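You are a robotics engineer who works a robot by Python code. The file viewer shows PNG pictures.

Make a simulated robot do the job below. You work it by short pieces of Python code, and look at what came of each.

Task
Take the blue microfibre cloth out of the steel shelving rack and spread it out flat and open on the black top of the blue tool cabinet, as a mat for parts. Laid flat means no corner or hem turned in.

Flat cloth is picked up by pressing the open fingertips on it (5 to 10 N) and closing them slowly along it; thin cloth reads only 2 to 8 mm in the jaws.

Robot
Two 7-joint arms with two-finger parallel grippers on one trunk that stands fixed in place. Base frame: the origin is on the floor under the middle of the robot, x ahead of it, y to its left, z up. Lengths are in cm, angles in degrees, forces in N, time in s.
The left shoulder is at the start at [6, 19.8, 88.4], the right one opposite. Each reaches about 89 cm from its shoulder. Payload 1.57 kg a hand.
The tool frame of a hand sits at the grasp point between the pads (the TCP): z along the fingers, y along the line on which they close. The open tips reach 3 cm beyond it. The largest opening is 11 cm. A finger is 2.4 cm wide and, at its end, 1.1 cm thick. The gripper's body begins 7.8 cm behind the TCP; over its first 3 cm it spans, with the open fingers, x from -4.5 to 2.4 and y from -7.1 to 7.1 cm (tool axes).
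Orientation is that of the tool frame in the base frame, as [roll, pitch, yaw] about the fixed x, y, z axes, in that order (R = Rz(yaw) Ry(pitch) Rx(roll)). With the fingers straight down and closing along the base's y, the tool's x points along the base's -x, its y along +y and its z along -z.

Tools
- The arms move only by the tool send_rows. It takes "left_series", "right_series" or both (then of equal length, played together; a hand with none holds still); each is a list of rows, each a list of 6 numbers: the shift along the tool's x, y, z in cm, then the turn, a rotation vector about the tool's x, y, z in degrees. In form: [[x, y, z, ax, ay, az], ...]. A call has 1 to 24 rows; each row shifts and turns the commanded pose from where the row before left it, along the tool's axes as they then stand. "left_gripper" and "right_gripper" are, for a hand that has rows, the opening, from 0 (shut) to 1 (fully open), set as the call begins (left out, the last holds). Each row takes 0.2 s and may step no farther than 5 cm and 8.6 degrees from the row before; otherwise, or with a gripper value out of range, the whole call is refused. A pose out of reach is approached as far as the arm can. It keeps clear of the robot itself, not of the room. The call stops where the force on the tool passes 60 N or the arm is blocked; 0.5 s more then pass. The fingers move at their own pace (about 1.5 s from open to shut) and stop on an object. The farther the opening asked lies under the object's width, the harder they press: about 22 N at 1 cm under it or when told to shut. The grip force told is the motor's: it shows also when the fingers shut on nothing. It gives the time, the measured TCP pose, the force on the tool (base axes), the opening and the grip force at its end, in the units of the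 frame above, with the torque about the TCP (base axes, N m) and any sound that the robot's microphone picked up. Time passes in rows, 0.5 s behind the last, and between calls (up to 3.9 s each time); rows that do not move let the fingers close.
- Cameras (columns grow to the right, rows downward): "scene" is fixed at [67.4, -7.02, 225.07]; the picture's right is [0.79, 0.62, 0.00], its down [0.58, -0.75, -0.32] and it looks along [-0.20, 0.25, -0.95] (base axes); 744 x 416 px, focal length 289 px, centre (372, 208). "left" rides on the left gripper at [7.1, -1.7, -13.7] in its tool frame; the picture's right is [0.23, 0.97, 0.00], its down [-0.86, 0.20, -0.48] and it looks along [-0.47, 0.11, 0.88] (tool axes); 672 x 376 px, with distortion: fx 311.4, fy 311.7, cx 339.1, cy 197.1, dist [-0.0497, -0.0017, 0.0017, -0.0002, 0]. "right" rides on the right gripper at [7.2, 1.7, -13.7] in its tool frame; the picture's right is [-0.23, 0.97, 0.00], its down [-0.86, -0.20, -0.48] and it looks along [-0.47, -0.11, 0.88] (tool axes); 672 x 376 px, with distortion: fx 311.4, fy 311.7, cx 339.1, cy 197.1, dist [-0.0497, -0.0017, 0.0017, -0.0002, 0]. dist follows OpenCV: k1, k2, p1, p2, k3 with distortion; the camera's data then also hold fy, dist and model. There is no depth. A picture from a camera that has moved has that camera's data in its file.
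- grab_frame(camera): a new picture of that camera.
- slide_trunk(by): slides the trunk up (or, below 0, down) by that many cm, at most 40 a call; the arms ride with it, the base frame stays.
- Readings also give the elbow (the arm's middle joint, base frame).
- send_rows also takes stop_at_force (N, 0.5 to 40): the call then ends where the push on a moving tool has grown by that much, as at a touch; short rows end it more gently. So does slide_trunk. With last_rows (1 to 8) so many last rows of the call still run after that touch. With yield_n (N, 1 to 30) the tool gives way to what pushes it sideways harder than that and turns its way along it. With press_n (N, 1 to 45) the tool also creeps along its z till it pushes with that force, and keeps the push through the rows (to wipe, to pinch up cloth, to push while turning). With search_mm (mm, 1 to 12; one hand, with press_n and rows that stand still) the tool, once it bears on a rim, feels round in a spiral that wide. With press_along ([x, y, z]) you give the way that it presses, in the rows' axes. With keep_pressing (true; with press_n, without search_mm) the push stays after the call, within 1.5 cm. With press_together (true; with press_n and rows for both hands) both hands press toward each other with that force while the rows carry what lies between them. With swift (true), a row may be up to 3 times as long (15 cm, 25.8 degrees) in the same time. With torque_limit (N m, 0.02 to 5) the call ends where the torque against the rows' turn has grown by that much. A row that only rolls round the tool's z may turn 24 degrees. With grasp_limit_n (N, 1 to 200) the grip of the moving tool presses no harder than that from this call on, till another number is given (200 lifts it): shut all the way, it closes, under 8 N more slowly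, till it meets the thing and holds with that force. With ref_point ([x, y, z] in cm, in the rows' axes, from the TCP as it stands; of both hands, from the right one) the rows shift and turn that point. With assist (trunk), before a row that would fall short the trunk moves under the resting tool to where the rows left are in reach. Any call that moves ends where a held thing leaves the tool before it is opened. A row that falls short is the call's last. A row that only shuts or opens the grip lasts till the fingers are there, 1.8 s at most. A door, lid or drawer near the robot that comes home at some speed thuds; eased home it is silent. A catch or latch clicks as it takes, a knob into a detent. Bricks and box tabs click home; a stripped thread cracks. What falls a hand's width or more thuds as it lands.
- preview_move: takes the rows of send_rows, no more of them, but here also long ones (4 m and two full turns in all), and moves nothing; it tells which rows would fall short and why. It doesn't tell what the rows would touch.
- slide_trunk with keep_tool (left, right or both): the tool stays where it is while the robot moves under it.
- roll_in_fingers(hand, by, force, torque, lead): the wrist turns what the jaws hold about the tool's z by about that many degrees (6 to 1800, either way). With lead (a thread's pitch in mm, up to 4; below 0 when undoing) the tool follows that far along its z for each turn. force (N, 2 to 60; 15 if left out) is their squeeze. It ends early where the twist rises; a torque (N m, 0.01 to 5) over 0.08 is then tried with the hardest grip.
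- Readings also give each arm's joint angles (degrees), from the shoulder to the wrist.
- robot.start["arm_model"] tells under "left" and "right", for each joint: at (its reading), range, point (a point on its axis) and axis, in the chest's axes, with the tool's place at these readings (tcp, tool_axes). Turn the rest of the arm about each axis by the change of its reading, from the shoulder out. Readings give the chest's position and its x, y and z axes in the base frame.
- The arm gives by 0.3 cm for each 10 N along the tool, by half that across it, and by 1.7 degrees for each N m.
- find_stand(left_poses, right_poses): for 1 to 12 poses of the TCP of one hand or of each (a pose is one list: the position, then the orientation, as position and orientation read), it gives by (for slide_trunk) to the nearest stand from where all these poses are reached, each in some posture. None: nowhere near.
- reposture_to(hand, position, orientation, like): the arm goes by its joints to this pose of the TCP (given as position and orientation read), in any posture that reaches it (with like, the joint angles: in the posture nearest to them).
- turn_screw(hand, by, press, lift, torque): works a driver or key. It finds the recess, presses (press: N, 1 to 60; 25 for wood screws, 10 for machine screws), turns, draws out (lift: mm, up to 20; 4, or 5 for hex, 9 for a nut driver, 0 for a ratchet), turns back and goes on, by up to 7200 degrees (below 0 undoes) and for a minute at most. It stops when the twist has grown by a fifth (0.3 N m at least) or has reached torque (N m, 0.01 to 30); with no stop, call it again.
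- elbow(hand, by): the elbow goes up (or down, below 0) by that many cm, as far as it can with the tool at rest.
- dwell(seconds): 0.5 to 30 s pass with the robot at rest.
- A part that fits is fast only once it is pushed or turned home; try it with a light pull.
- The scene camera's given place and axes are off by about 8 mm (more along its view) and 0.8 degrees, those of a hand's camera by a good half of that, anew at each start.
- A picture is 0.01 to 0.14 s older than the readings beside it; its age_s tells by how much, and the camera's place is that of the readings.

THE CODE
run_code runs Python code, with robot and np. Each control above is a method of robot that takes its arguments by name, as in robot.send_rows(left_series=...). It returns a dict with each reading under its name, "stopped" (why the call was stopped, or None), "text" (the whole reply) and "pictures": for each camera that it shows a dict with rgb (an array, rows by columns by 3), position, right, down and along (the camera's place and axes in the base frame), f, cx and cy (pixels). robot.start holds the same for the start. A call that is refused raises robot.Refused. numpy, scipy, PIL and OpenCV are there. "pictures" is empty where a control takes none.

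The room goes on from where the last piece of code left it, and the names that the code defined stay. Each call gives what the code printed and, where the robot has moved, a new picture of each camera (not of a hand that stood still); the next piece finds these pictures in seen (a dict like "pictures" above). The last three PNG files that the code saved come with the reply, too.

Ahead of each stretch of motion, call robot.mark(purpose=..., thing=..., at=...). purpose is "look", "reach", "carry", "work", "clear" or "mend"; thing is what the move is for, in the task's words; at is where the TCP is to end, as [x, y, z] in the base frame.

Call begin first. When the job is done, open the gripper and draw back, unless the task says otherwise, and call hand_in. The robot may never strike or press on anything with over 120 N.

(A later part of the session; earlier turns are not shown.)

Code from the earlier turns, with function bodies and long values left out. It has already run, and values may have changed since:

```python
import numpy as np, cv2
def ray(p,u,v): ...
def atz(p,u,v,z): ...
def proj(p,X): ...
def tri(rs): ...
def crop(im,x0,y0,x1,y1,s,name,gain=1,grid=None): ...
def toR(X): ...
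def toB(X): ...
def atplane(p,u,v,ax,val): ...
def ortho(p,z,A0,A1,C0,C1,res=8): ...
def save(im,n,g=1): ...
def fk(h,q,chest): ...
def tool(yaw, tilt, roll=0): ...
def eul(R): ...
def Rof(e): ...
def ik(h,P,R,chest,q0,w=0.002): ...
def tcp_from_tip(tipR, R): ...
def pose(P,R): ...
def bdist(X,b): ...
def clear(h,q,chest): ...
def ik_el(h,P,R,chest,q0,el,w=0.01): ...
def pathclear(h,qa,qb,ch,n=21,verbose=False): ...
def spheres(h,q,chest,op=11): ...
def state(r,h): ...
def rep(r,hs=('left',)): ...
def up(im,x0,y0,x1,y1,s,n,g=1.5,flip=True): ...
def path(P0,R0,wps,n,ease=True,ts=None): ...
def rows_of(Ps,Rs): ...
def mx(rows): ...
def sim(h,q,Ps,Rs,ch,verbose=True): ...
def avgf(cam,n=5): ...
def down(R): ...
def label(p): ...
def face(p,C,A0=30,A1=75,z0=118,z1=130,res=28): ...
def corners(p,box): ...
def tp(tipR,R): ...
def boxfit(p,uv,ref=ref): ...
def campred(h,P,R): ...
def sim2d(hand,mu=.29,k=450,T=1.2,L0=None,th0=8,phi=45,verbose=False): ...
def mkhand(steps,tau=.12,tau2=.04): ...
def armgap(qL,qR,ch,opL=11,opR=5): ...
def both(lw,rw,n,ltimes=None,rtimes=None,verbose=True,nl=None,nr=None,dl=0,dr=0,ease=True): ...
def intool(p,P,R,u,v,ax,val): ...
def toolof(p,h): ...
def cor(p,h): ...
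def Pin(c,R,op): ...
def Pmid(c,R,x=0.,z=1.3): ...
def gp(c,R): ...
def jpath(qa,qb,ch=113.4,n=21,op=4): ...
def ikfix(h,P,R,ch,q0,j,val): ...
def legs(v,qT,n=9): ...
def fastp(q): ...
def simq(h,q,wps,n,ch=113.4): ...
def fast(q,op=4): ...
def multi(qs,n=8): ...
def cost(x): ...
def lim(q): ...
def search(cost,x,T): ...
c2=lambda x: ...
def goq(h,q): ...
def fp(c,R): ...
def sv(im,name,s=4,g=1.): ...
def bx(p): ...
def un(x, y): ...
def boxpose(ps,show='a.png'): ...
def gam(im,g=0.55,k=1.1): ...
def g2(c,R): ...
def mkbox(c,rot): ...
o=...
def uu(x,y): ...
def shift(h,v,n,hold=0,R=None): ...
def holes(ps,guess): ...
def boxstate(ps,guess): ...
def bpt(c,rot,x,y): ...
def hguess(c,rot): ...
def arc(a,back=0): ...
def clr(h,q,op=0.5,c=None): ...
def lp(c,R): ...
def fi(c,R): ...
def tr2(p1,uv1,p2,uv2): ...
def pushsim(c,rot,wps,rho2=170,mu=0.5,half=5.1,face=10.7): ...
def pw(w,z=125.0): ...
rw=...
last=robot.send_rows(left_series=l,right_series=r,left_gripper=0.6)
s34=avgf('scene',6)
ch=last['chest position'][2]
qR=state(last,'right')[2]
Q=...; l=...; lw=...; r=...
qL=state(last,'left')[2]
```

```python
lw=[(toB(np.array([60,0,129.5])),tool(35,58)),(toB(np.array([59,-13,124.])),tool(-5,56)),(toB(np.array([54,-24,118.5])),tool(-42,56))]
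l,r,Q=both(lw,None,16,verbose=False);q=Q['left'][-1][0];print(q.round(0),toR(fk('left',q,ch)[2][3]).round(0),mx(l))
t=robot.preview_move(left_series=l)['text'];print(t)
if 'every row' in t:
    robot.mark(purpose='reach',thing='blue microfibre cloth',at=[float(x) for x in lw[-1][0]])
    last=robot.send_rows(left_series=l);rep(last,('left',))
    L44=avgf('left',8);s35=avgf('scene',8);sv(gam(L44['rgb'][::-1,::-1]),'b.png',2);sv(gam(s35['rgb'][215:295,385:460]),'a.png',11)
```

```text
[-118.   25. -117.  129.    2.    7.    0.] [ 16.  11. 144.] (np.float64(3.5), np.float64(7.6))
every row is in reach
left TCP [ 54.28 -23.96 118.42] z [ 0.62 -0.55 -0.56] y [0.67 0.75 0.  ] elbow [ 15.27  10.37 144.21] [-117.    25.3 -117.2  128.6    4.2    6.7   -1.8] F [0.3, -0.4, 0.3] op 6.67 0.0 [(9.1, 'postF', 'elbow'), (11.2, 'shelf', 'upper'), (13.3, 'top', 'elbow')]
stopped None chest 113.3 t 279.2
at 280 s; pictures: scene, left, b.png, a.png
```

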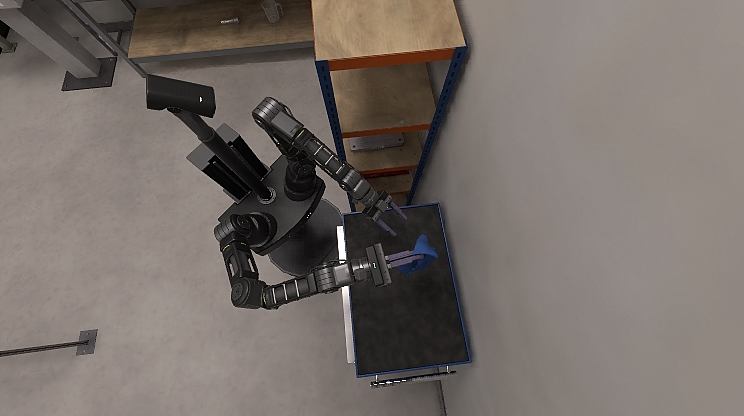

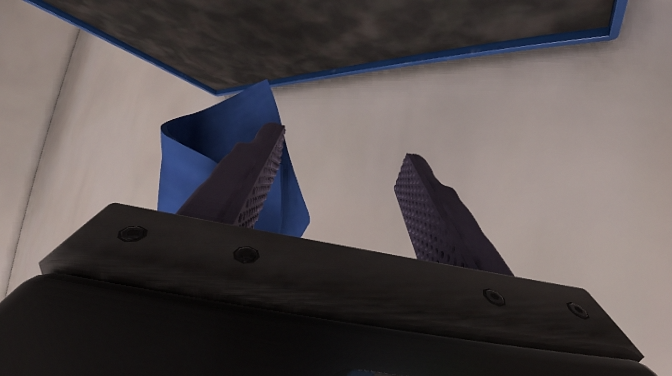

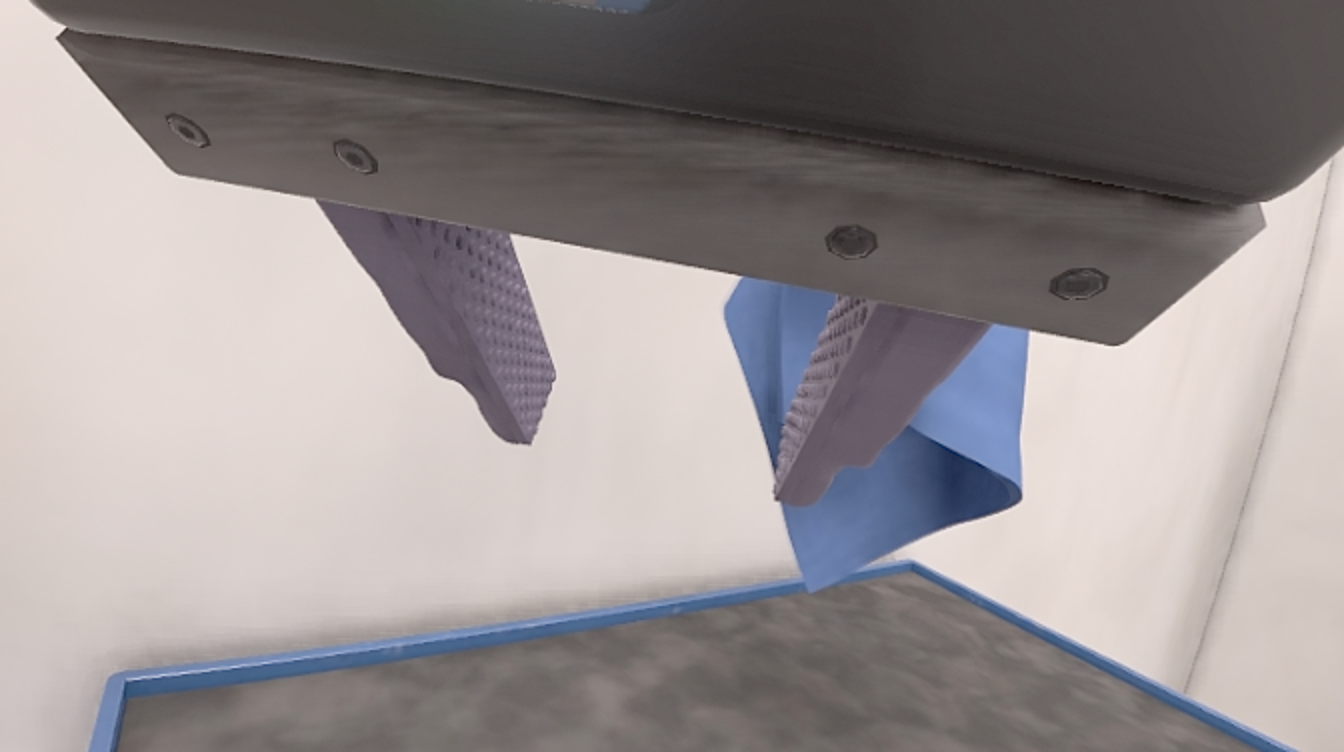

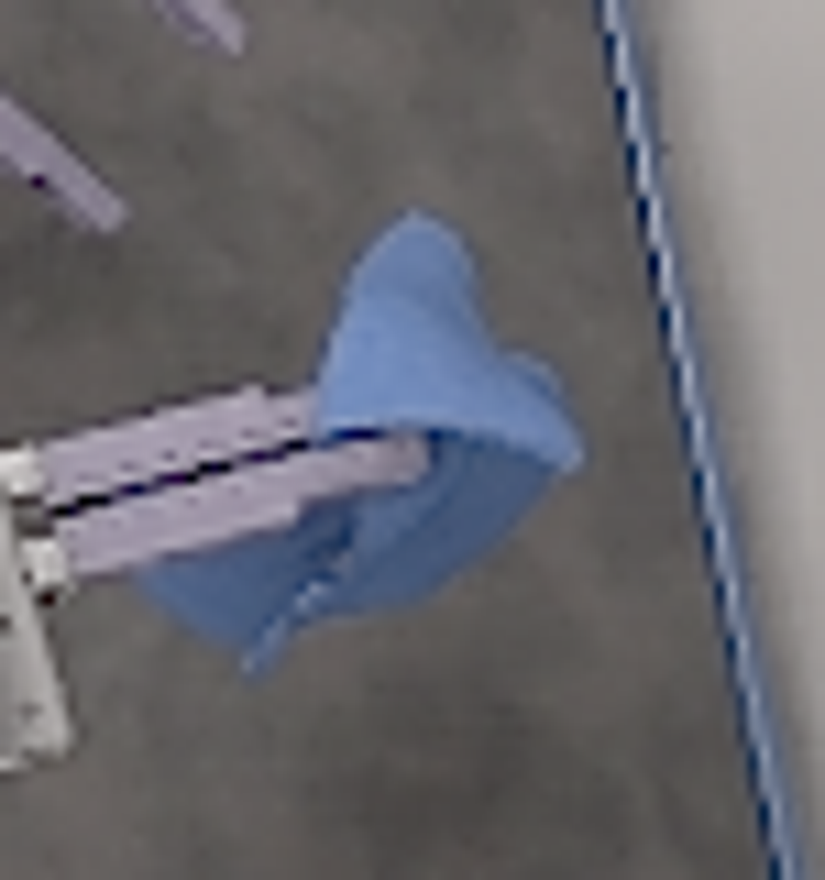

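```python
cL=cor(L44,'left')
def su(x,y): return 385+x/11-.5,215+y/11-.5
fe={'low':uu(810,592),'leftc':uu(725,312),'lobe':uu(1021,495),'edgeup':uu(910,425)}
se={'toplobe':su(415,210),'FB':su(583,460),'bump':su(535,358),'tipS':su(247,678),'tipW':su(135,580),'mid':su(430,590)}
for a,ua in fe.items():
    for b,ub in se.items():
        X,e=tr2(cL,ua,s35,ub)
        if e<2.5: print(a,b,X,e)
for a,ua in fe.items(): print(a,[atplane(cL,*ua,0,A).round(1) for A in (52,56,60,64)])
for b,ub in se.items(): print(b,[(atplane(s35,*ub,2,z)-np.array([.6,1,0])).round(1) for z in (103,112,120,143)])
```

```text
leftc FB [ 68.6 -38.2 119.9] 0.77
leftc bump [ 66.9 -35.5 120.2] 1.24
lobe tipW [ 52.9 -40.3 115.6] 1.25
low [array([ 52. , -28.6, 113.4]), array([ 56. , -33.9, 110.5]), array([ 60. , -39.2, 107.6]), array([ 64. , -44.6, 104.7])]
leftc [array([ 52. , -23.7, 120.5]), array([ 56. , -27.1, 120.4]), array([ 60. , -30.4, 120.3]), array([ 64. , -33.8, 120.1])]
lobe [array([ 52. , -39.7, 115.7]), array([ 56. , -49.4, 113.6]), array([ 60. , -59.1, 111.6]), array([ 64. , -68.8, 109.6])]
edgeup [array([ 52. , -31.3, 118.2]), array([ 56. , -37.8, 117.2]), array([ 60. , -44.2, 116.2]), array([ 64. , -50.6, 115.2])]
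toplobe [array([ 67.2, -26.8, 103. ]), array([ 65.4, -28.8, 112. ]), array([ 63.7, -30.5, 120. ]), array([ 59. , -35.6, 143. ])]
FB [array([ 71.9, -37.2, 103. ]), array([ 69.7, -38.4, 112. ]), array([ 67.7, -39.5, 120. ]), array([ 62.1, -42.6, 143. ])]
bump [array([ 70.8, -33.1, 103. ]), array([ 68.7, -34.6, 112. ]), array([ 66.8, -36. , 120. ]), array([ 61.4, -39.8, 143. ])]
tipS [array([ 57.8, -43.8, 103. ]), array([ 56.7, -44.5, 112. ]), array([ 55.6, -45.1, 120. ]), array([ 52.7, -47. , 143. ])]
tipW [array([ 54.2, -39.7, 103. ]), array([ 53.3, -40.7, 112. ]), array([ 52.5, -41.6, 120. ]), array([ 50.2, -44.2, 143. ])]
mid [array([ 65.2, -41.4, 103. ]), array([ 63.5, -42.3, 112. ]), array([ 62. , -43.1, 120. ]), array([ 57.6, -45.4, 143. ])]
at 280 s; pictures: none, as the robot has not moved
```

```python
lw=[(toB(np.array([53,-25,122.5])),tool(-54,58))]
l,r,Q=both(lw,None,5,verbose=False);q=Q['left'][-1][0];print(q.round(0),toR(fk('left',q,ch)[2][3]).round(0),mx(l),clr('left',q,11),armgap(q,qR,ch,11,1))
t=robot.preview_move(left_series=l)['text'];print(t)
if 'every row' in t:
    robot.mark(purpose='look',thing='blue microfibre cloth',at=[float(x) for x in lw[-1][0]])
    last=robot.send_rows(left_series=l,left_gripper=1);rep(last,('left',))
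    L45=avgf('left',10);s36=avgf('scene',10);sv(gam(L45['rgb'][::-1,::-1][90:376,170:530]),'b.png',3.6)
```

```text
[-128.   23. -130.  125.   39.   15.  -47.] [ 17.  13. 144.] (np.float64(1.0), np.float64(2.9)) [(6.1, 'postF', 'elbow'), (10.6, 'top', 'elbow')] (14.6, 'body', 'body')
every row is in reach
left TCP [ 52.98 -24.94 122.5 ] z [ 0.5  -0.69 -0.53] y [ 0.81  0.59 -0.  ] elbow [ 16.41  13.63 144.24] [-129.3   22.7 -131.2  124.9   37.7   15.3  -46.3] F [0.1, -1.1, 0.0] op 10.96 0.1 [(6.0, 'postF', 'elbow'), (10.5, 'top', 'elbow'), (10.9, 'shelf', 'upper')]
stopped None chest 113.33 t 281.2
at 282 s; pictures: scene, left, b.png
```

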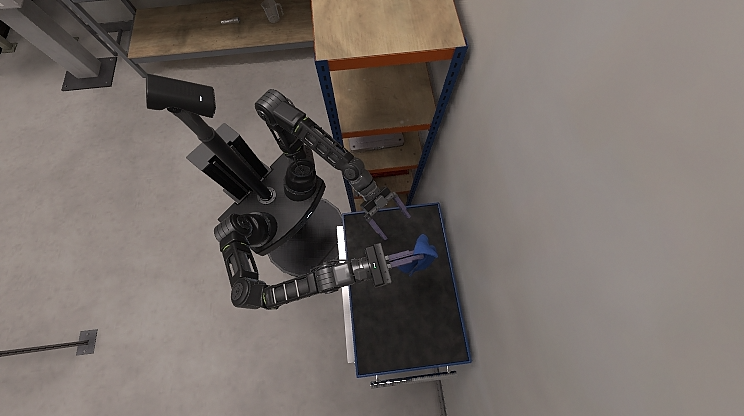

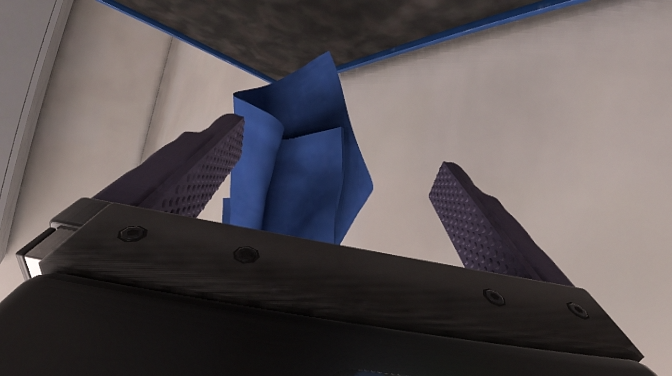

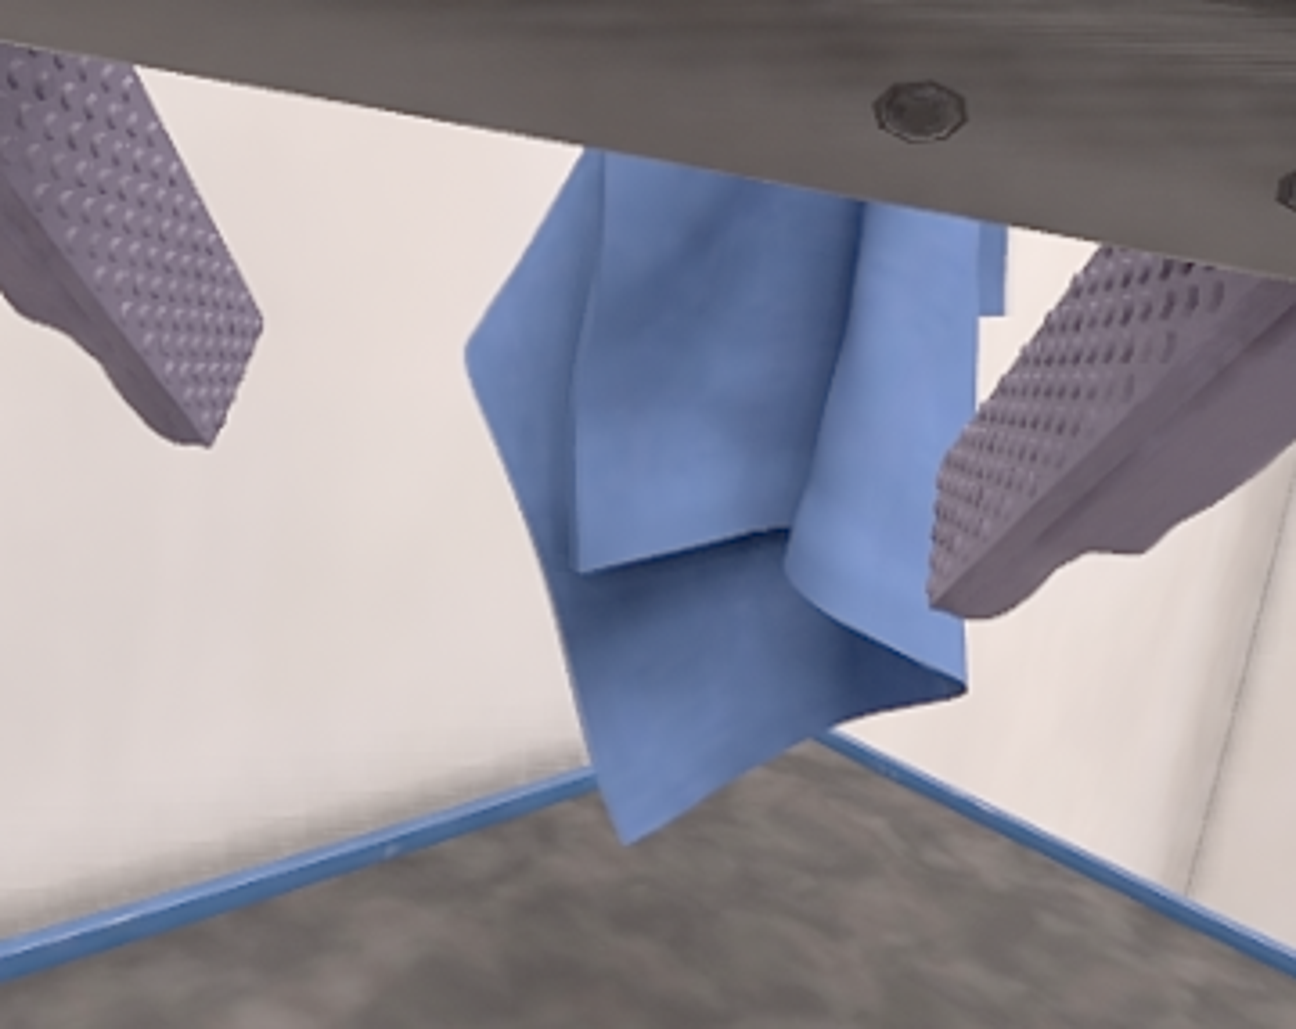

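```python
c45=cor(L45,'left')
def ue(x,y): return 671-(170+x/3.6-.5),375-(90+y/3.6-.5)
fe={'K1':ue(581,572),'K1up':ue(603,155),'K1r':ue(790,527),'low':ue(627,846),'leftc':ue(465,352),'lobe':ue(966,690),'K2':ue(1005,316),'lobein':ue(786,570)}
for a,ua in fe.items(): print(a,np.round(ua),[atplane(c45,*ua,1,C).round(1) for C in (-32,-35,-38,-41,-44)])
print(tr2(cL,uu(810,592),c45,fe['low']),tr2(cL,uu(725,312),c45,fe['leftc']),tr2(cL,uu(1021,495),c45,fe['lobe']))
print(tr2(s36,su(247,678),c45,fe['K2']),tr2(s36,su(415,210),c45,fe['K1']),tr2(s36,su(415,210),c45,fe['leftc']))
ch=last['chest position'][2];qL=state(last,'left')[2]
for tgt,yaw,tilt in (((62,-28,117),-85,50),((63,-29,117),-100,48),((59,-36,115),-105,45),((59,-36,115),-120,45)):
    R=tool(yaw,tilt);q,e=ik_el('left',toB(np.array(tgt,float)),R,ch,np.array([-90,30,-120,100,90,50,-110.]),np.array([30,-8,140.]),w=0.02);print(tgt,yaw,q.round(0),round(e,2),toR(fk('left',q,ch)[2][3]).round(0),clr('left',q,4)[0],armgap(q,qR,ch,4,1))
```

```text
K1 [340. 127.] [array([ 58.1, -32. , 117.2]), array([ 60.6, -35. , 116.1]), array([ 63.1, -38. , 114.9]), array([ 65.6, -41. , 113.7]), array([ 68.1, -44. , 112.5])]
K1up [334. 242.] [array([ 59.8, -32. , 126.2]), array([ 62.6, -35. , 126.5]), array([ 65.4, -38. , 126.8]), array([ 68.2, -41. , 127.1]), array([ 71. , -44. , 127.4])]
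K1r [282. 139.] [array([ 53.3, -32. , 119.8]), array([ 55. , -35. , 119.1]), array([ 56.7, -38. , 118.3]), array([ 58.5, -41. , 117.6]), array([ 60.2, -44. , 116.8])]
low [327.  50.] [array([ 55.4, -32. , 112.3]), array([ 57.5, -35. , 110.3]), array([ 59.5, -38. , 108.3]), array([ 61.6, -41. , 106.3]), array([ 63.7, -44. , 104.3])]
leftc [372. 188.] [array([ 63.1, -32. , 121.1]), array([ 66.4, -35. , 120.5]), array([ 69.7, -38. , 119.9]), array([ 73.1, -41. , 119.4]), array([ 76.4, -44. , 118.8])]
lobe [233.  94.] [array([ 49.4, -32. , 118.3]), array([ 50.5, -35. , 117.3]), array([ 51.6, -38. , 116.2]), array([ 52.6, -41. , 115.2]), array([ 53.7, -44. , 114.2])]
K2 [222. 198.] [array([ 50.2, -32. , 124.5]), array([ 51.4, -35. , 124.5]), array([ 52.6, -38. , 124.5]), array([ 53.8, -41. , 124.5]), array([ 55. , -44. , 124.5])]
lobein [283. 127.] [array([ 53.2, -32. , 119. ]), array([ 54.9, -35. , 118.1]), array([ 56.6, -38. , 117.2]), array([ 58.3, -41. , 116.4]), array([ 60. , -44. , 115.5])]
(array([ 60.5, -39.6, 107.3]), 0.31) (array([ 70.3, -38.8, 119.9]), 0.5) (array([ 52.3, -40.2, 115.5]), 0.12)
(array([ 55.5, -44.6, 124.5]), 0.38) (array([ 61.8, -31.2, 117.8]), 7.06) (array([ 63.2, -30.7, 121.5]), 2.23)
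(62, -28, 117) -85 [-46.  45. -90.  92.  83.  75. -97.] 0.0 [ 27.  -6. 138.] (7.9, 'wall', 'body') (20.5, 'body', 'body')
(63, -29, 117) -100 [-27.  39. -66.  74.  67.  80. -98.] 0.01 [ 34.  -3. 137.] (4.4, 'wall', 'body') (20.9, 'body', 'fing')
(59, -36, 115) -105 [-31.  46. -66.  70.  69.  79. -95.] 0.0 [ 32.  -7. 135.] (7.8, 'wall', 'body') (16.3, 'wrist', 'fing')
(59, -36, 115) -120 [  2.  42.  -9.  52.  31.  80. -88.] 0.03 [ 41.  -1. 132.] (4.4, 'wall', 'wrist') (16.4, 'wrist', 'fing')
at 282 s; pictures: none, as the robot has not moved
```

```python
import inspect
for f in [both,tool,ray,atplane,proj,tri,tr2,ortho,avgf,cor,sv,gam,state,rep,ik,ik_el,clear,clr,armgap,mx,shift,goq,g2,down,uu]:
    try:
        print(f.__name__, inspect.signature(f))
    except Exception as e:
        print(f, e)
print(rep(last,['left','right']))
S=avgf('scene',6); Lp=avgf('left',4); Rp=avgf('right',4)
print(type(S), S.keys() if isinstance(S,dict) else '')
sv(S['rgb'],'s.png',2,1.0)
sv(Lp['rgb'][::-1,::-1],'l.png',2,1.3)
sv(Rp['rgb'],'r.png',2,1.3)
```

```text
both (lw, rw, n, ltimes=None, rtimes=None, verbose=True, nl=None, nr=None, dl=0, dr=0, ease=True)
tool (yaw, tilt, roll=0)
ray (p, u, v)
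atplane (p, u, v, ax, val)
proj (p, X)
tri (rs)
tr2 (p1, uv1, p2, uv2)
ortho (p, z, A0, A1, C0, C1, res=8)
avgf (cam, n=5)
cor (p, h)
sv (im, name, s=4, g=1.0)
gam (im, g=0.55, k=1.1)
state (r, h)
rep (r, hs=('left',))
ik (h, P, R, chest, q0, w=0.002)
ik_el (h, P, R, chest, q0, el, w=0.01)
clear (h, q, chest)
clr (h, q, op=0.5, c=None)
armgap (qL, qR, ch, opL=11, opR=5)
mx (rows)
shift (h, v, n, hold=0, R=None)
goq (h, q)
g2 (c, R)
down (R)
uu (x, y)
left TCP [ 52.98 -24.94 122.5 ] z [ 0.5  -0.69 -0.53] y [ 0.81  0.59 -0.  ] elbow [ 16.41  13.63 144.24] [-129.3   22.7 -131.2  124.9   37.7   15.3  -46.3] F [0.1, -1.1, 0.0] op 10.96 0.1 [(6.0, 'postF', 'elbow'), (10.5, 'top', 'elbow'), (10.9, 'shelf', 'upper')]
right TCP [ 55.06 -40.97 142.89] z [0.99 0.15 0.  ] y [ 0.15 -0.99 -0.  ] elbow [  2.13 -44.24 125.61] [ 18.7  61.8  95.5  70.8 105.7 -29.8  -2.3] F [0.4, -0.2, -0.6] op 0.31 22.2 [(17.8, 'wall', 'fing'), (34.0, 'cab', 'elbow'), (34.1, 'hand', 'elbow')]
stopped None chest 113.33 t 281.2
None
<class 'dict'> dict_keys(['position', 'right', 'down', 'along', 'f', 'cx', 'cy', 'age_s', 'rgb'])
at 282 s; pictures: s.png, l.png, r.png
```

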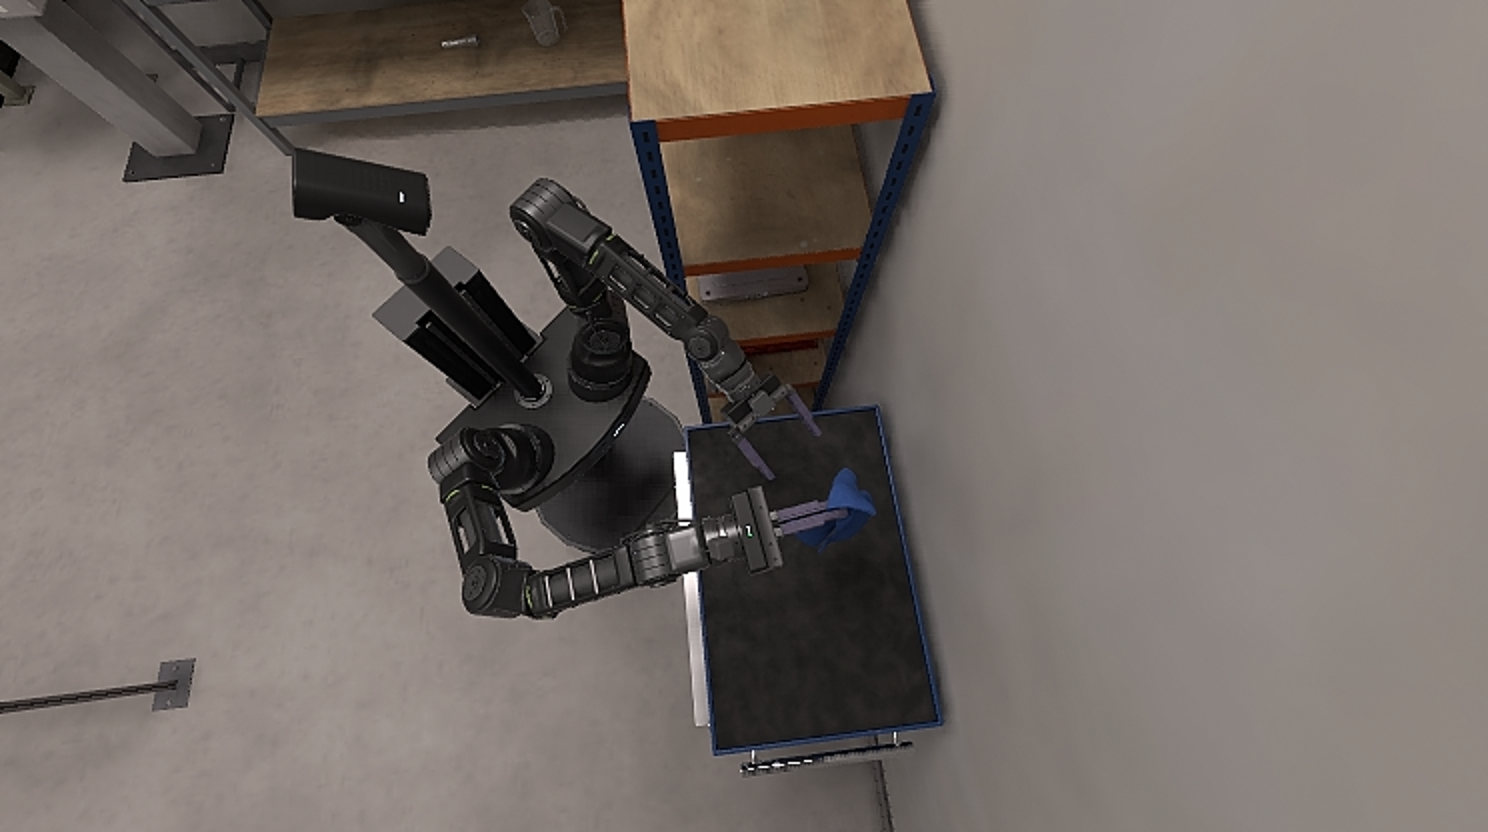

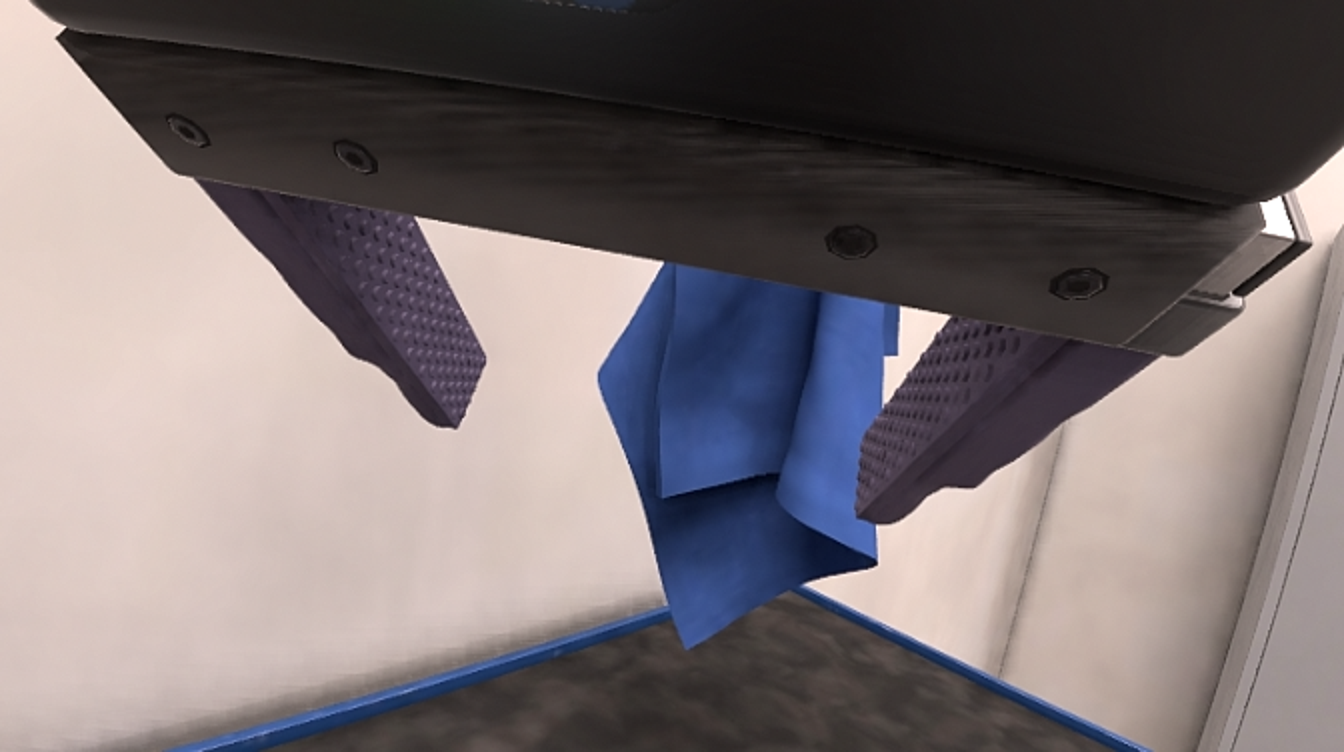

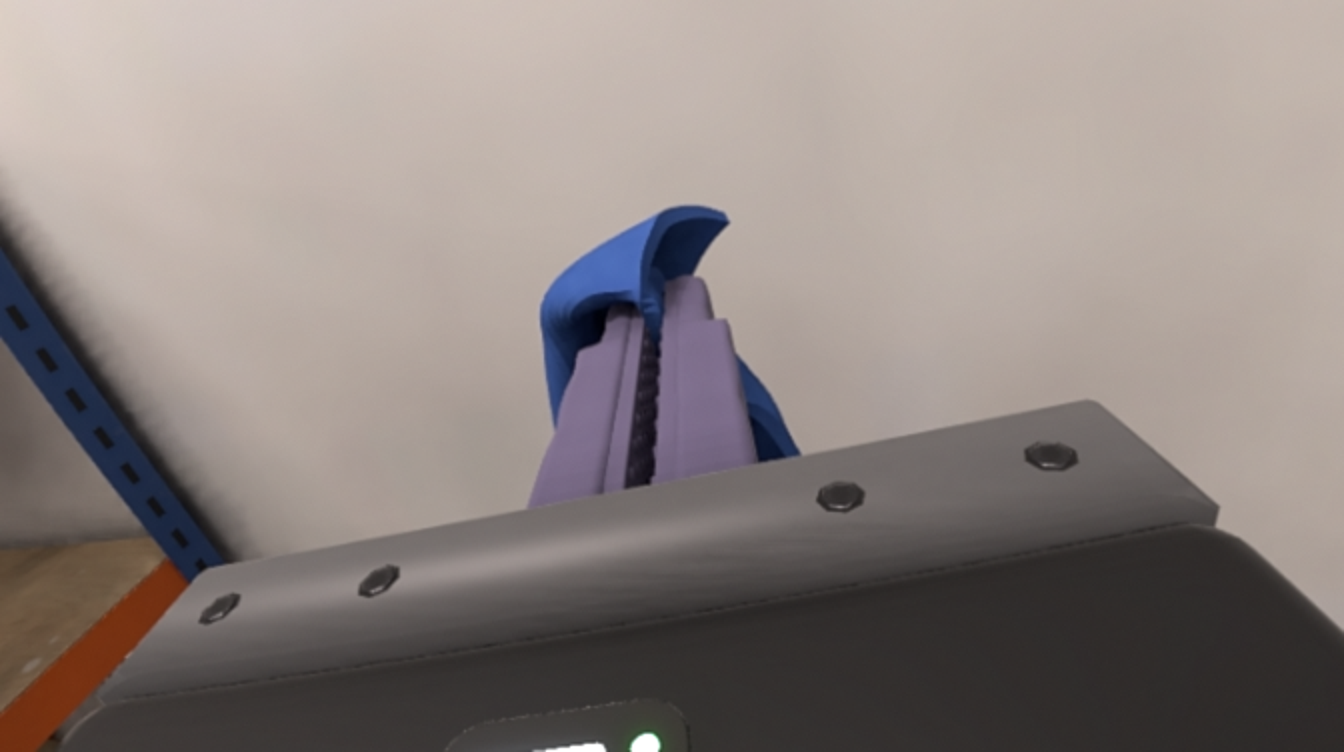

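```python
print(ch)
for h in ['left','right']:
    print(h,[ (j['range']) for j in robot.start['arm_model'][h]['joints']] if 'joints' in robot.start['arm_model'][h] else robot.start['arm_model'][h])
print(last.keys())
im=S['rgb'][220:290,385:455]
sv(im,'s.png',12,1.3)
```

```text
113.33
left {'at': [12.18, -23.35, 9.94, 121.55, -16.32, 80.78, -0.48], 'range': [[-129.0, 129.0], [-84.0, 118.0], [-147.0, 147.0], [2.0, 147.0], [-164.0, 164.0], [-81.0, 81.0], [-172.0, 172.0]], 'point': [[5.95, 14.34, -15.03], [5.94, 19.83, 0.03], [2.35, 22.01, 8.26], [-2.7, 27.66, 28.77], [8.43, 28.77, 30.48], [30.92, 28.95, 26.84], [30.92, 28.95, 19.84]], 'axis': [[-0.0007, 0.3428, 0.9394], [-0.2108, 0.9183, -0.3352], [0.3881, -0.2361, -0.8909], [-0.0527, 0.9594, -0.2772], [-0.9872, -0.0081, 0.1595], [-0.0082, 1.0, 0.0001], [-0.0007, -0.0001, 1.0]], 'slides': [False, False, False, False, False, False, False], 'tcp': [30.93, 28.95, 2.54], 'tool_axes': [[-1.0, 0.0001, -0.0007], [0.0001, 1.0, 0.0001], [0.0007, 0.0001, -1.0]]}
right {'at': [-8.81, 2.82, 5.22, 102.58, -19.99, 80.28, 18.43], 'range': [[-129.0, 129.0], [-84.0, 118.0], [-147.0, 147.0], [2.0, 147.0], [-164.0, 164.0], [-81.0, 81.0], [-172.0, 172.0]], 'point': [[5.95, -14.36, -15.03], [5.94, -19.85, 0.03], [6.38, -22.95, 8.72], [10.91, -29.31, 29.14], [21.87, -26.96, 30.68], [43.17, -19.86, 26.85], [43.18, -19.86, 19.85]], 'axis': [[0.0007, 0.343, -0.9393], [-0.1534, 0.9283, 0.3389], [0.048, -0.3355, 0.9408], [-0.2425, 0.9098, 0.3368], [0.9353, 0.3116, -0.1681], [-0.3161, 0.9487, -0.0001], [0.0008, 0.0001, -1.0]], 'slides': [False, False, False, False, False, False, False], 'tcp': [43.19, -19.86, 2.55], 'tool_axes': [[-1.0, 0.0001, -0.0008], [0.0001, 1.0, 0.0001], [0.0008, 0.0001, -1.0]]}
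dict_keys(['stopped', 'text', 't', 'left_position', 'left_orientation', 'left_ft_force', 'left_wrist_torque', 'left_opening', 'left_finger_force', 'left_joint angles', 'left_elbow', 'right_position', 'right_orientation', 'right_ft_force', 'right_wrist_torque', 'right_opening', 'right_finger_force', 'right_joint angles', 'right_elbow', "left joints allow a turn about the tool's z of", 'trunk travel left (down, up)', 'chest position', 'chest axes', 'stops so far', 'pictures'])
at 282 s; pictures: s.png
```

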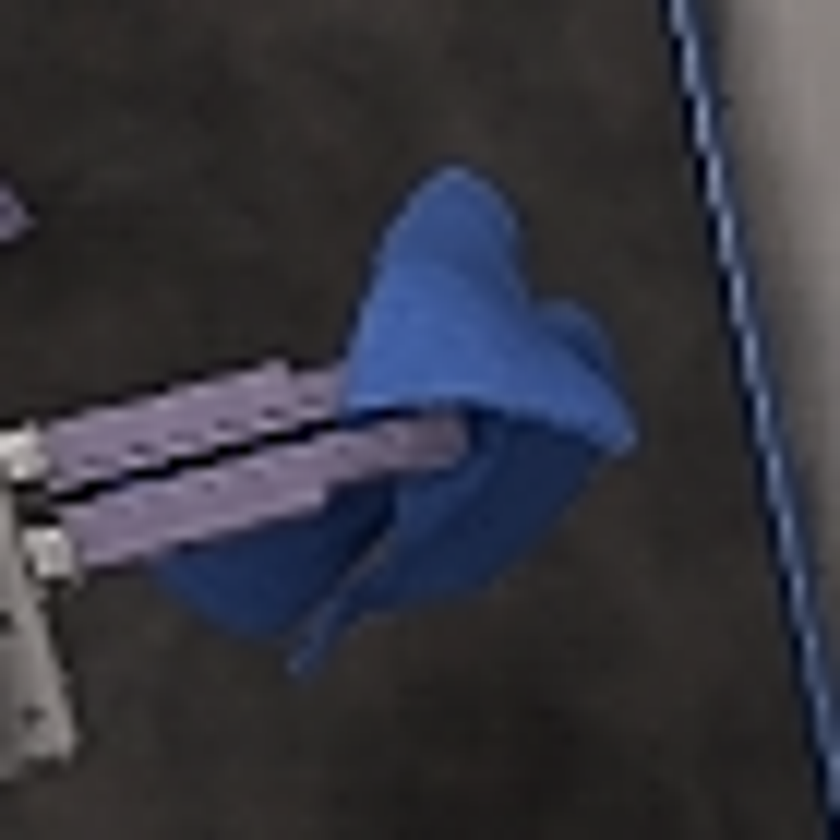

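```python
import cv2
from PIL import Image
cL=cor(Lp,'left')
feats={'K1':(661,497),'bend':(779,474),'lobeF':(778,497),'lobeR':(877,564),'N':(687,650),'leftc':(598,379),'K2':(897,354)}
big=cv2.resize(S['rgb'][220:290,385:455].astype(np.uint8),None,fx=12,fy=12,interpolation=cv2.INTER_CUBIC).copy()
cols=[(255,0,0),(0,255,0),(255,255,0),(255,0,255),(0,255,255),(255,128,0),(255,255,255)]
for (k,(x,y)),c in zip(feats.items(),cols):
    u,v=uu(x,y)
    o,d=ray(cL,u,v)
    for t in range(22,44,2):
        X=o+d/np.linalg.norm(d)*t
        su,sv_=proj(S,X+toB(np.array([0.7,1.1,0])))[:2]
        p=(int((su-385+.5)*12),int((sv_-220+.5)*12))
        cv2.circle(big,p,3,c,-1); cv2.putText(big,str(t),p,0,0.4,c,1)
    print(k,c,[toR(o+d/np.linalg.norm(d)*t).round(1).tolist() for t in (24,28,32,36)])
Image.fromarray(big).save('s.png')
print(toR(o))
```

```text
Traceback (most recent call last):
  File "code155", line 12, in <module>
    su,sv_=proj(S,X+toB(np.array([0.7,1.1,0])))[:2]
    ^^^^^^
ValueError: not enough values to unpack (expected 2, got 1)
at 282 s; pictures: none, as the robot has not moved
```

```python
big=cv2.resize(S['rgb'][220:290,385:455].astype(np.uint8),None,fx=12,fy=12,interpolation=cv2.INTER_CUBIC).copy()
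for (k,(x,y)),c in zip(feats.items(),cols):
    u,v=uu(x,y)
    o,d=ray(cL,u,v)
    for t in range(22,44,2):
        X=o+d/np.linalg.norm(d)*t
        su,sv_=proj(S,X+toB(np.array([0.7,1.1,0])))[0][:2]
        p=(int((su-385+.5)*12),int((sv_-220+.5)*12))
        cv2.circle(big,p,3,c,-1); cv2.putText(big,str(t),p,0,0.4,c,1)
    print(k,c,[toR(o+d/np.linalg.norm(d)*t).round(1).tolist() for t in (24,28,32,36)])
Image.fromarray(big).save('s.png')
print(toR(o))
```

```text
K1 (255, 0, 0) [[57.5, -31.3, 117.5], [60.0, -34.2, 116.3], [62.4, -37.2, 115.2], [64.9, -40.1, 114.0]]
bend (0, 255, 0) [[54.4, -34.0, 119.2], [56.3, -37.4, 118.4], [58.3, -40.8, 117.5], [60.2, -44.2, 116.6]]
lobeF (255, 255, 0) [[54.2, -33.9, 118.4], [56.1, -37.3, 117.4], [58.0, -40.7, 116.4], [59.9, -44.1, 115.4]]
lobeR (255, 0, 255) [[50.5, -35.2, 117.1], [51.8, -38.8, 115.9], [53.1, -42.4, 114.7], [54.3, -46.0, 113.5]]
N (0, 255, 255) [[54.7, -31.0, 112.9], [56.7, -33.9, 111.0], [58.7, -36.8, 109.0], [60.7, -39.6, 107.1]]
leftc (255, 128, 0) [[60.4, -29.7, 121.3], [63.3, -32.3, 120.8], [66.3, -35.0, 120.3], [69.2, -37.6, 119.8]]
K2 (255, 255, 255) [[51.8, -35.9, 124.5], [53.3, -39.6, 124.5], [54.8, -43.3, 124.5], [56.3, -47.0, 124.5]]
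[ 42.75 -13.69 124.45]
at 282 s; pictures: s.png
```

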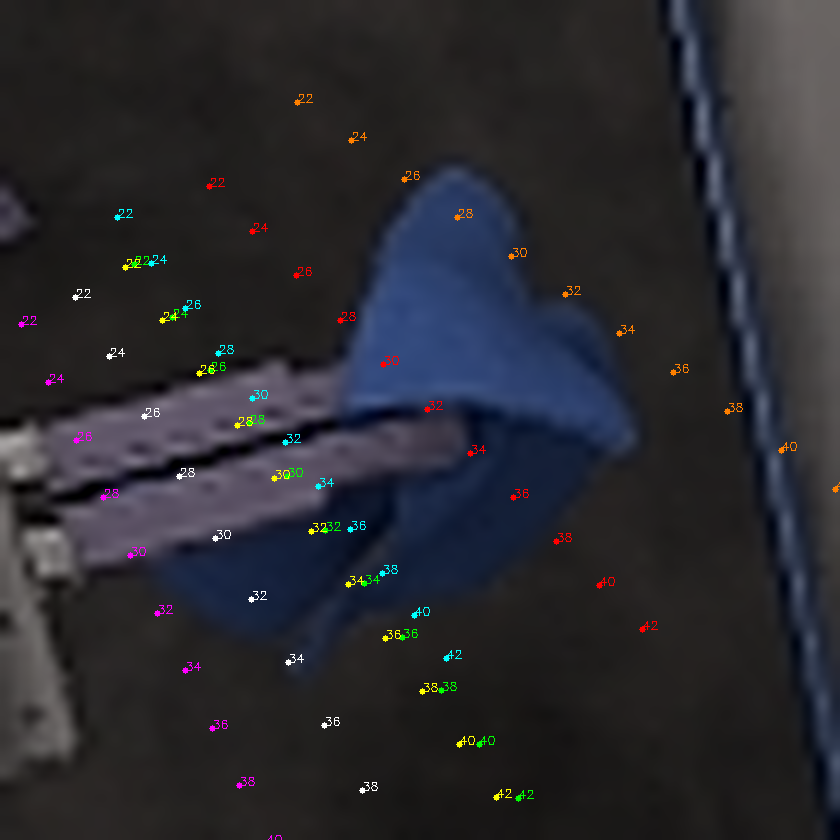

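```python
qL=state(last,'left')[2]; qR=state(last,'right')[2]
P0=np.array([55.06,-40.97,142.89]); K1=np.array([61.2,-35.7,115.8])
def rotabout(X,P0,P1,dy):
    c,s=np.cos(np.radians(dy)),np.sin(np.radians(dy));d=X-P0
    return P1+np.array([c*d[0]-s*d[1],s*d[0]+c*d[1],d[2]])
def simpath(h,q,wps,n=16):
    T,Rt,_,_=fk(h,q,ch);Ps,Rs=path(T,Rt,wps,n);mn=(99,);me=0
    for P,R in zip(Ps[1:],Rs[1:]):
        q,e=ik(h,P,R,ch,q,w=0.01);c=clear(h,q,ch)[0];me=max(me,e)
        if c[0]<mn[0]:mn=c
    return q,round(me,2),mn
for P1,hd in [((55,-41,143),38),((53,-39,145),45),((52,-38,146),50),((50,-38,146),55),((50,-40,148),48),((48,-42,146),55)]:
    P1=np.array(P1,float)
    q,e,c=simpath('right',qR,[(toB(P1),tool(hd,90,180))])
    K=rotabout(K1,P0,P1,hd-8)
    print('R',P1,hd,q.round(0),e,c,'K',K.round(1),'flap',-128+hd-8)
    for lh,lt in [(-65,60),(-65,80),(-75,70),(-85,70)]:
        R=tool(lh,lt);zz=toR(R[:,2]);G=K+np.array([0,0,1.0])-zz*0.5
        ql,e,c=simpath('left',qL,[(toB(G-zz*7),R),(toB(G),R)])
        print('    L',lh,lt,ql.round(0),e,c,toR(fk('left',ql,ch)[2][3]).round(0),armgap(ql,q,ch,5,1))
```

```text
R [ 55. -41. 143.] 38 [ -8.  70. 115.  13. 128. -74. -58.] 1.09 (15.6, 'wall', 'fing') K [ 57.7 -33.4 115.9] flap -98
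    L -65 60 [-128.  -12. -121.  113.  -40.    7.    7.] 0.17 (-5.9, 'postF', 'elbow') [ 34.  15. 140.] (17.9, 'body', 'fing')
    L -65 80 [-128.  -11. -131.  123.  135.   25. -171.] 1.89 (-6.2, 'postF', 'elbow') [ 34.  15. 140.] (21.5, 'body', 'fing')
    L -75 70 [-128.  -13. -130.  114.   86.   16. -127.] 0.02 (-6.2, 'postF', 'elbow') [ 35.  15. 139.] (20.2, 'body', 'fing')
    L -85 70 [-128.  -18. -132.  107.   60.   26. -109.] 0.02 (-6.5, 'postF', 'elbow') [ 37.  15. 138.] (20.6, 'body', 'fing')
R [ 53. -39. 145.] 45 [ -9.  68. 117.  13. 130. -79. -57.] 1.87 (16.9, 'wall', 'fing') K [ 54.7 -31.1 117.9] flap -91
    L -65 60 [-114.    3. -111.  119.   39.    9.  -63.] 0.05 (-0.7, 'postF', 'elbow') [ 27.  14. 143.] (17.7, 'body', 'fing')
    L -65 80 [-127.   -1. -129.  130.  142.   29. -171.] 0.33 (-2.6, 'postF', 'elbow') [ 29.  15. 142.] (21.4, 'body', 'fing')
    L -75 70 [-128.   -1. -133.  121.   89.   22. -124.] 0.02 (-3.1, 'postF', 'elbow') [ 29.  15. 142.] (20.0, 'body', 'fing')
    L -85 70 [-128.   -7. -135.  114.   70.   32. -112.] 0.02 (-4.6, 'postF', 'elbow') [ 32.  15. 141.] (20.3, 'body', 'fing')
R [ 52. -38. 146.] 50 [ -7.  66.  98.  14. 153. -80. -58.] 2.71 (17.4, 'wall', 'fing') K [ 53.  -30.  118.9] flap -86
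    L -65 60 [-120.   11. -120.  122.   57.   14.  -76.] 0.02 (2.6, 'postF', 'elbow') [ 23.  13. 144.] (17.4, 'body', 'fing')
    L -65 80 [-116.    7. -119.  134.  139.   32. -163.] 0.03 (0.9, 'postF', 'elbow') [ 25.  14. 143.] (21.2, 'body', 'fing')
    L -75 70 [-128.    5. -134.  124.   90.   26. -121.] 0.02 (-0.8, 'postF', 'elbow') [ 26.  15. 143.] (19.6, 'body', 'fing')
    L -85 70 [-128.   -1. -137.  118.   73.   35. -113.] 0.02 (-3.5, 'postF', 'elbow') [ 29.  15. 142.] (19.9, 'body', 'fing')
R [ 50. -38. 146.] 55 [ -2.  65.  93.  22. 163. -80. -58.] 3.29 (17.8, 'wall', 'fing') K [ 50.3 -29.9 118.9] flap -81
    L -65 60 [-121.   17. -120.  125.   67.   16.  -82.] 0.02 (5.3, 'postF', 'elbow') [ 20.  13. 144.] (17.3, 'body', 'fing')
    L -65 80 [-109.   18. -113.  138.  139.   37. -154.] 0.72 (5.8, 'postF', 'elbow') [ 20.  11. 144.] (21.1, 'body', 'fing')
    L -75 70 [-128.   10. -133.  128.   96.   27. -123.] 0.03 (1.0, 'postF', 'elbow') [ 23.  14. 143.] (19.5, 'body', 'fing')
    L -85 70 [-128.    4. -136.  123.   79.   36. -116.] 0.03 (-1.5, 'postF', 'elbow') [ 27.  15. 143.] (19.7, 'body', 'fing')
R [ 50. -40. 148.] 48 [ -5.  62.  92.  15. 159. -80. -57.] 2.77 (17.8, 'wall', 'fing') K [ 51.3 -32.  120.9] flap -88
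    L -65 60 [-113.   15. -111.  119.   53.   15.  -67.] 0.01 (5.2, 'postF', 'elbow') [ 21.  12. 144.] (17.2, 'body', 'fing')
    L -65 80 [-105.   16. -107.  133.  139.   33. -152.] 0.03 (5.8, 'postF', 'elbow') [ 21.  10. 144.] (21.0, 'body', 'fing')
    L -75 70 [-128.    6. -129.  123.   89.   22. -116.] 0.02 (0.3, 'postF', 'elbow') [ 25.  14. 143.] (19.5, 'body', 'fing')
    L -85 70 [-128.    0. -132.  117.   72.   32. -108.] 0.02 (-2.5, 'postF', 'elbow') [ 28.  15. 142.] (19.8, 'body', 'fing')
R [ 48. -42. 146.] 55 [  5.  65.  96.  26. 163. -80. -58.] 4.35 (17.8, 'wall', 'fing') K [ 48.3 -33.9 118.9] flap -81
    L -65 60 [-111.   15. -103.  123.   62.   10.  -73.] 0.01 (6.4, 'postF', 'elbow') [ 21.  11. 144.] (16.8, 'body', 'fing')
    L -65 80 [ -96.   32.  -97.  136.  144.   42. -143.] 0.11 (6.9, 'postF', 'elbow') [ 15.   4. 144.] (20.6, 'body', 'fing')
    L -75 70 [-126.    4. -121.  127.  107.   18. -133.] 0.02 (0.3, 'postF', 'elbow') [ 26.  14. 143.] (19.0, 'body', 'fing')
    L -85 70 [-128.   -1. -127.  122.   81.   26. -117.] 0.02 (-2.3, 'postF', 'elbow') [ 29.  15. 142.] (19.2, 'body', 'fing')
at 282 s; pictures: none, as the robot has not moved
```

```python
for P1,hd in [((54,-41,143),30),((53,-41,143),35),((52,-42,143),35),((52,-44,143),32)]:
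    P1=np.array(P1,float)
    q,e,c=simpath('right',qR,[(toB(P1),tool(hd,90,180))])
    print('R',P1,hd,q.round(0),e,c,'K',rotabout(K1,P0,P1,hd-8).round(1),'flap',-128+hd-8)
P1=np.array([53,-41,143.]);hd=33
qR1,e,c=simpath('right',qR,[(toB(P1),tool(hd,90,180))])
K=rotabout(K1,P0,P1,hd-8)
def jpath(h,q0,q1,n=14):
    mn=(99,);T=[]
    for s in np.linspace(0,1,n):
        q=q0+(q1-q0)*s;c=clear(h,q,ch)[0];T.append(toR(fk(h,q,ch)[0]))
        if c[0]<mn[0]:mn=c
    return mn,np.array(T)
for lh,lt in [(-80,68),(-90,68)]:
    R=tool(lh,lt);zz=toR(R[:,2]);G=K+np.array([0,0,1.0])-zz*0.5
    for el in [(22,0,143),(24,-6,138),(24,-12,132),(28,-14,125)]:
        q0,e0=ik_el('left',toB(G-zz*7),R,ch,np.array([-70,35,-95,105,83,55,-95.]),np.array(el,float))
        mn,T=jpath('left',qL,q0)
        print(lh,lt,'pre',q0.round(0),round(e0,2),toR(fk('left',q0,ch)[2][3]).round(0),'jp',mn,T.min(0).round(0),T.max(0).round(0))
        q1,e,c=simpath('left',q0,[(toB(G),R)],6);print('     grasp',q1.round(0),e,c,armgap(q1,qR1,ch,5,1))
        q2,e,c=simpath('left',q1,[(toB(np.array([68,-21,132.])),tool(-40,45,120))],16);print('     spread',q2.round(0),e,c,toR(fk('left',q2,ch)[2][3]).round(0))
        q3,e,c=simpath('left',q2,[(toB(np.array([68,-51,100.5])),tool(-52,45,120))],16);print('     lay',q3.round(0),e,c,toR(fk('left',q3,ch)[2][3]).round(0))
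```

```text
R [ 54. -41. 143.] 30 [  7.  73. 113.  43. 125. -59. -43.] 0.0 (16.8, 'wall', 'fing') K [ 57.7 -33.8 115.9] flap -106
R [ 53. -41. 143.] 35 [  3.  72. 115.  34. 128. -67. -48.] 0.01 (17.5, 'wall', 'fing') K [ 56.1 -33.5 115.9] flap -101
R [ 52. -42. 143.] 35 [  5.  72. 116.  34. 128. -68. -48.] 0.01 (17.8, 'wall', 'fing') K [ 55.1 -34.5 115.9] flap -101
R [ 52. -44. 143.] 32 [  5.  71. 116.  33. 128. -67. -48.] 0.01 (17.8, 'wall', 'fing') K [ 55.5 -36.7 115.9] flap -104
-80 68 pre [ -72.   34. -103.  119.   96.   65. -114.] 0.0 [ 21.   0. 143.] jp (6.0, 'postF', 'elbow') [ 52. -27. 119.] [ 55. -24. 123.]
     grasp [ -61.   39.  -87.  112.  105.   61. -115.] 0.0 (10.8, 'postF', 'upper') (20.5, 'body', 'fing')
     spread [ -58.   47. -111.   77.   59.   65. -160.] 0.0 (5.6, 'wall', 'fing') [ 23.  -6. 140.]
     lay [ -32.   82.  -77.   50.   79.   40. -154.] 0.0 (-4.0, 'cab', 'fing') [ 30. -18. 121.]
-80 68 pre [ -66.   48. -106.  119.  105.   78. -112.] 0.0 [ 19.  -6. 140.] jp (6.0, 'postF', 'elbow') [ 52. -27. 120.] [ 55. -24. 123.]
     grasp [ -61.   52.  -95.  112.  112.   73. -111.] 0.0 (10.8, 'postF', 'upper') (20.5, 'body', 'fing')
     spread [ -52.   57. -121.   77.   76.   75. -164.] 0.0 (5.6, 'wall', 'fing') [ 24. -10. 136.]
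     lay [ -32.   89.  -92.   50.   95.   46. -154.] 0.0 (-3.9, 'cab', 'fing') [ 29. -19. 119.]
-80 68 pre [ -66.   50. -107.  119.  106.   80. -111.] 0.0 [ 19.  -7. 139.] jp (6.0, 'postF', 'elbow') [ 52. -27. 120.] [ 55. -23. 123.]
     grasp [ -60.   54.  -95.  112.  113.   74. -110.] 0.0 (10.8, 'postF', 'upper') (20.5, 'body', 'fing')
     spread [ -52.   57. -121.   77.   76.   75. -164.] 0.0 (5.6, 'wall', 'fing') [ 24. -10. 136.]
     lay [ -32.   89.  -92.   50.   95.   46. -154.] 0.0 (-3.9, 'cab', 'fing') [ 29. -19. 119.]
-80 68 pre [ -66.   50. -107.  119.  106.   80. -111.] 0.0 [ 19.  -7. 139.] jp (6.0, 'postF', 'elbow') [ 52. -27. 120.] [ 55. -23. 123.]
     grasp [ -60.   54.  -95.  112.  113.   74. -110.] 0.0 (10.8, 'postF', 'upper') (20.5, 'body', 'fing')
     spread [ -52.   57. -121.   77.   76.   75. -164.] 0.0 (5.6, 'wall', 'fing') [ 24. -10. 136.]
     lay [ -32.   89.  -92.   50.   95.   46. -154.] 0.0 (-3.9, 'cab', 'fing') [ 29. -19. 119.]
-90 68 pre [ -56.   33.  -92.  109.   91.   76. -115.] 0.0 [ 25.  -0. 142.] jp (6.0, 'postF', 'elbow') [ 53. -27. 119.] [ 56. -24. 123.]
     grasp [ -51.   39.  -82.  105.   99.   72. -115.] 0.0 (10.2, 'postF', 'upper') (20.8, 'body', 'fing')
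     spread [ -58.   47. -111.   77.   60.   66. -160.] 0.0 (5.6, 'wall', 'fing') [ 23.  -6. 140.]
     lay [ -32.   82.  -78.   50.   80.   40. -154.] 0.0 (-4.0, 'cab', 'fing') [ 30. -18. 121.]
-90 68 pre [ -56.   37.  -95.  109.   94.   80. -115.] 0.0 [ 25.  -3. 141.] jp (6.0, 'postF', 'elbow') [ 53. -27. 119.] [ 56. -24. 123.]
     grasp [ -51.   43.  -85.  105.  101.   75. -115.] 0.0 (10.6, 'postF', 'upper') (20.8, 'body', 'fing')
     spread [ -56.   51. -115.   77.   66.   69. -162.] 0.0 (5.6, 'wall', 'fing') [ 23.  -8. 138.]
     lay [ -32.   84.  -83.   50.   85.   42. -154.] 0.0 (-4.0, 'cab', 'fing') [ 30. -18. 120.]
-90 68 pre [ -56.   37.  -95.  109.   94.   80. -115.] 0.0 [ 25.  -3. 141.] jp (6.0, 'postF', 'elbow') [ 53. -27. 119.] [ 56. -24. 123.]
     grasp [ -51.   43.  -85.  105.  101.   75. -115.] 0.0 (10.6, 'postF', 'upper') (20.8, 'body', 'fing')
     spread [ -56.   51. -115.   77.   66.   69. -162.] 0.0 (5.6, 'wall', 'fing') [ 23.  -8. 138.]
     lay [ -32.   84.  -83.   50.   85.   42. -154.] 0.0 (-4.0, 'cab', 'fing') [ 30. -18. 120.]
-90 68 pre [ -56.   37.  -95.  109.   94.   80. -115.] 0.0 [ 25.  -3. 141.] jp (6.0, 'postF', 'elbow') [ 53. -27. 119.] [ 56. -24. 123.]
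     grasp [ -51.   43.  -85.  105.  101.   75. -115.] 0.0 (10.6, 'postF', 'upper') (20.8, 'body', 'fing')
     spread [ -56.   51. -115.   77.   66.   69. -162.] 0.0 (5.6, 'wall', 'fing') [ 23.  -8. 138.]
     lay [ -32.   84.  -83.   50.   85.   42. -154.] 0.0 (-4.0, 'cab', 'fing') [ 30. -18. 120.]
at 282 s; pictures: none, as the robot has not moved
```

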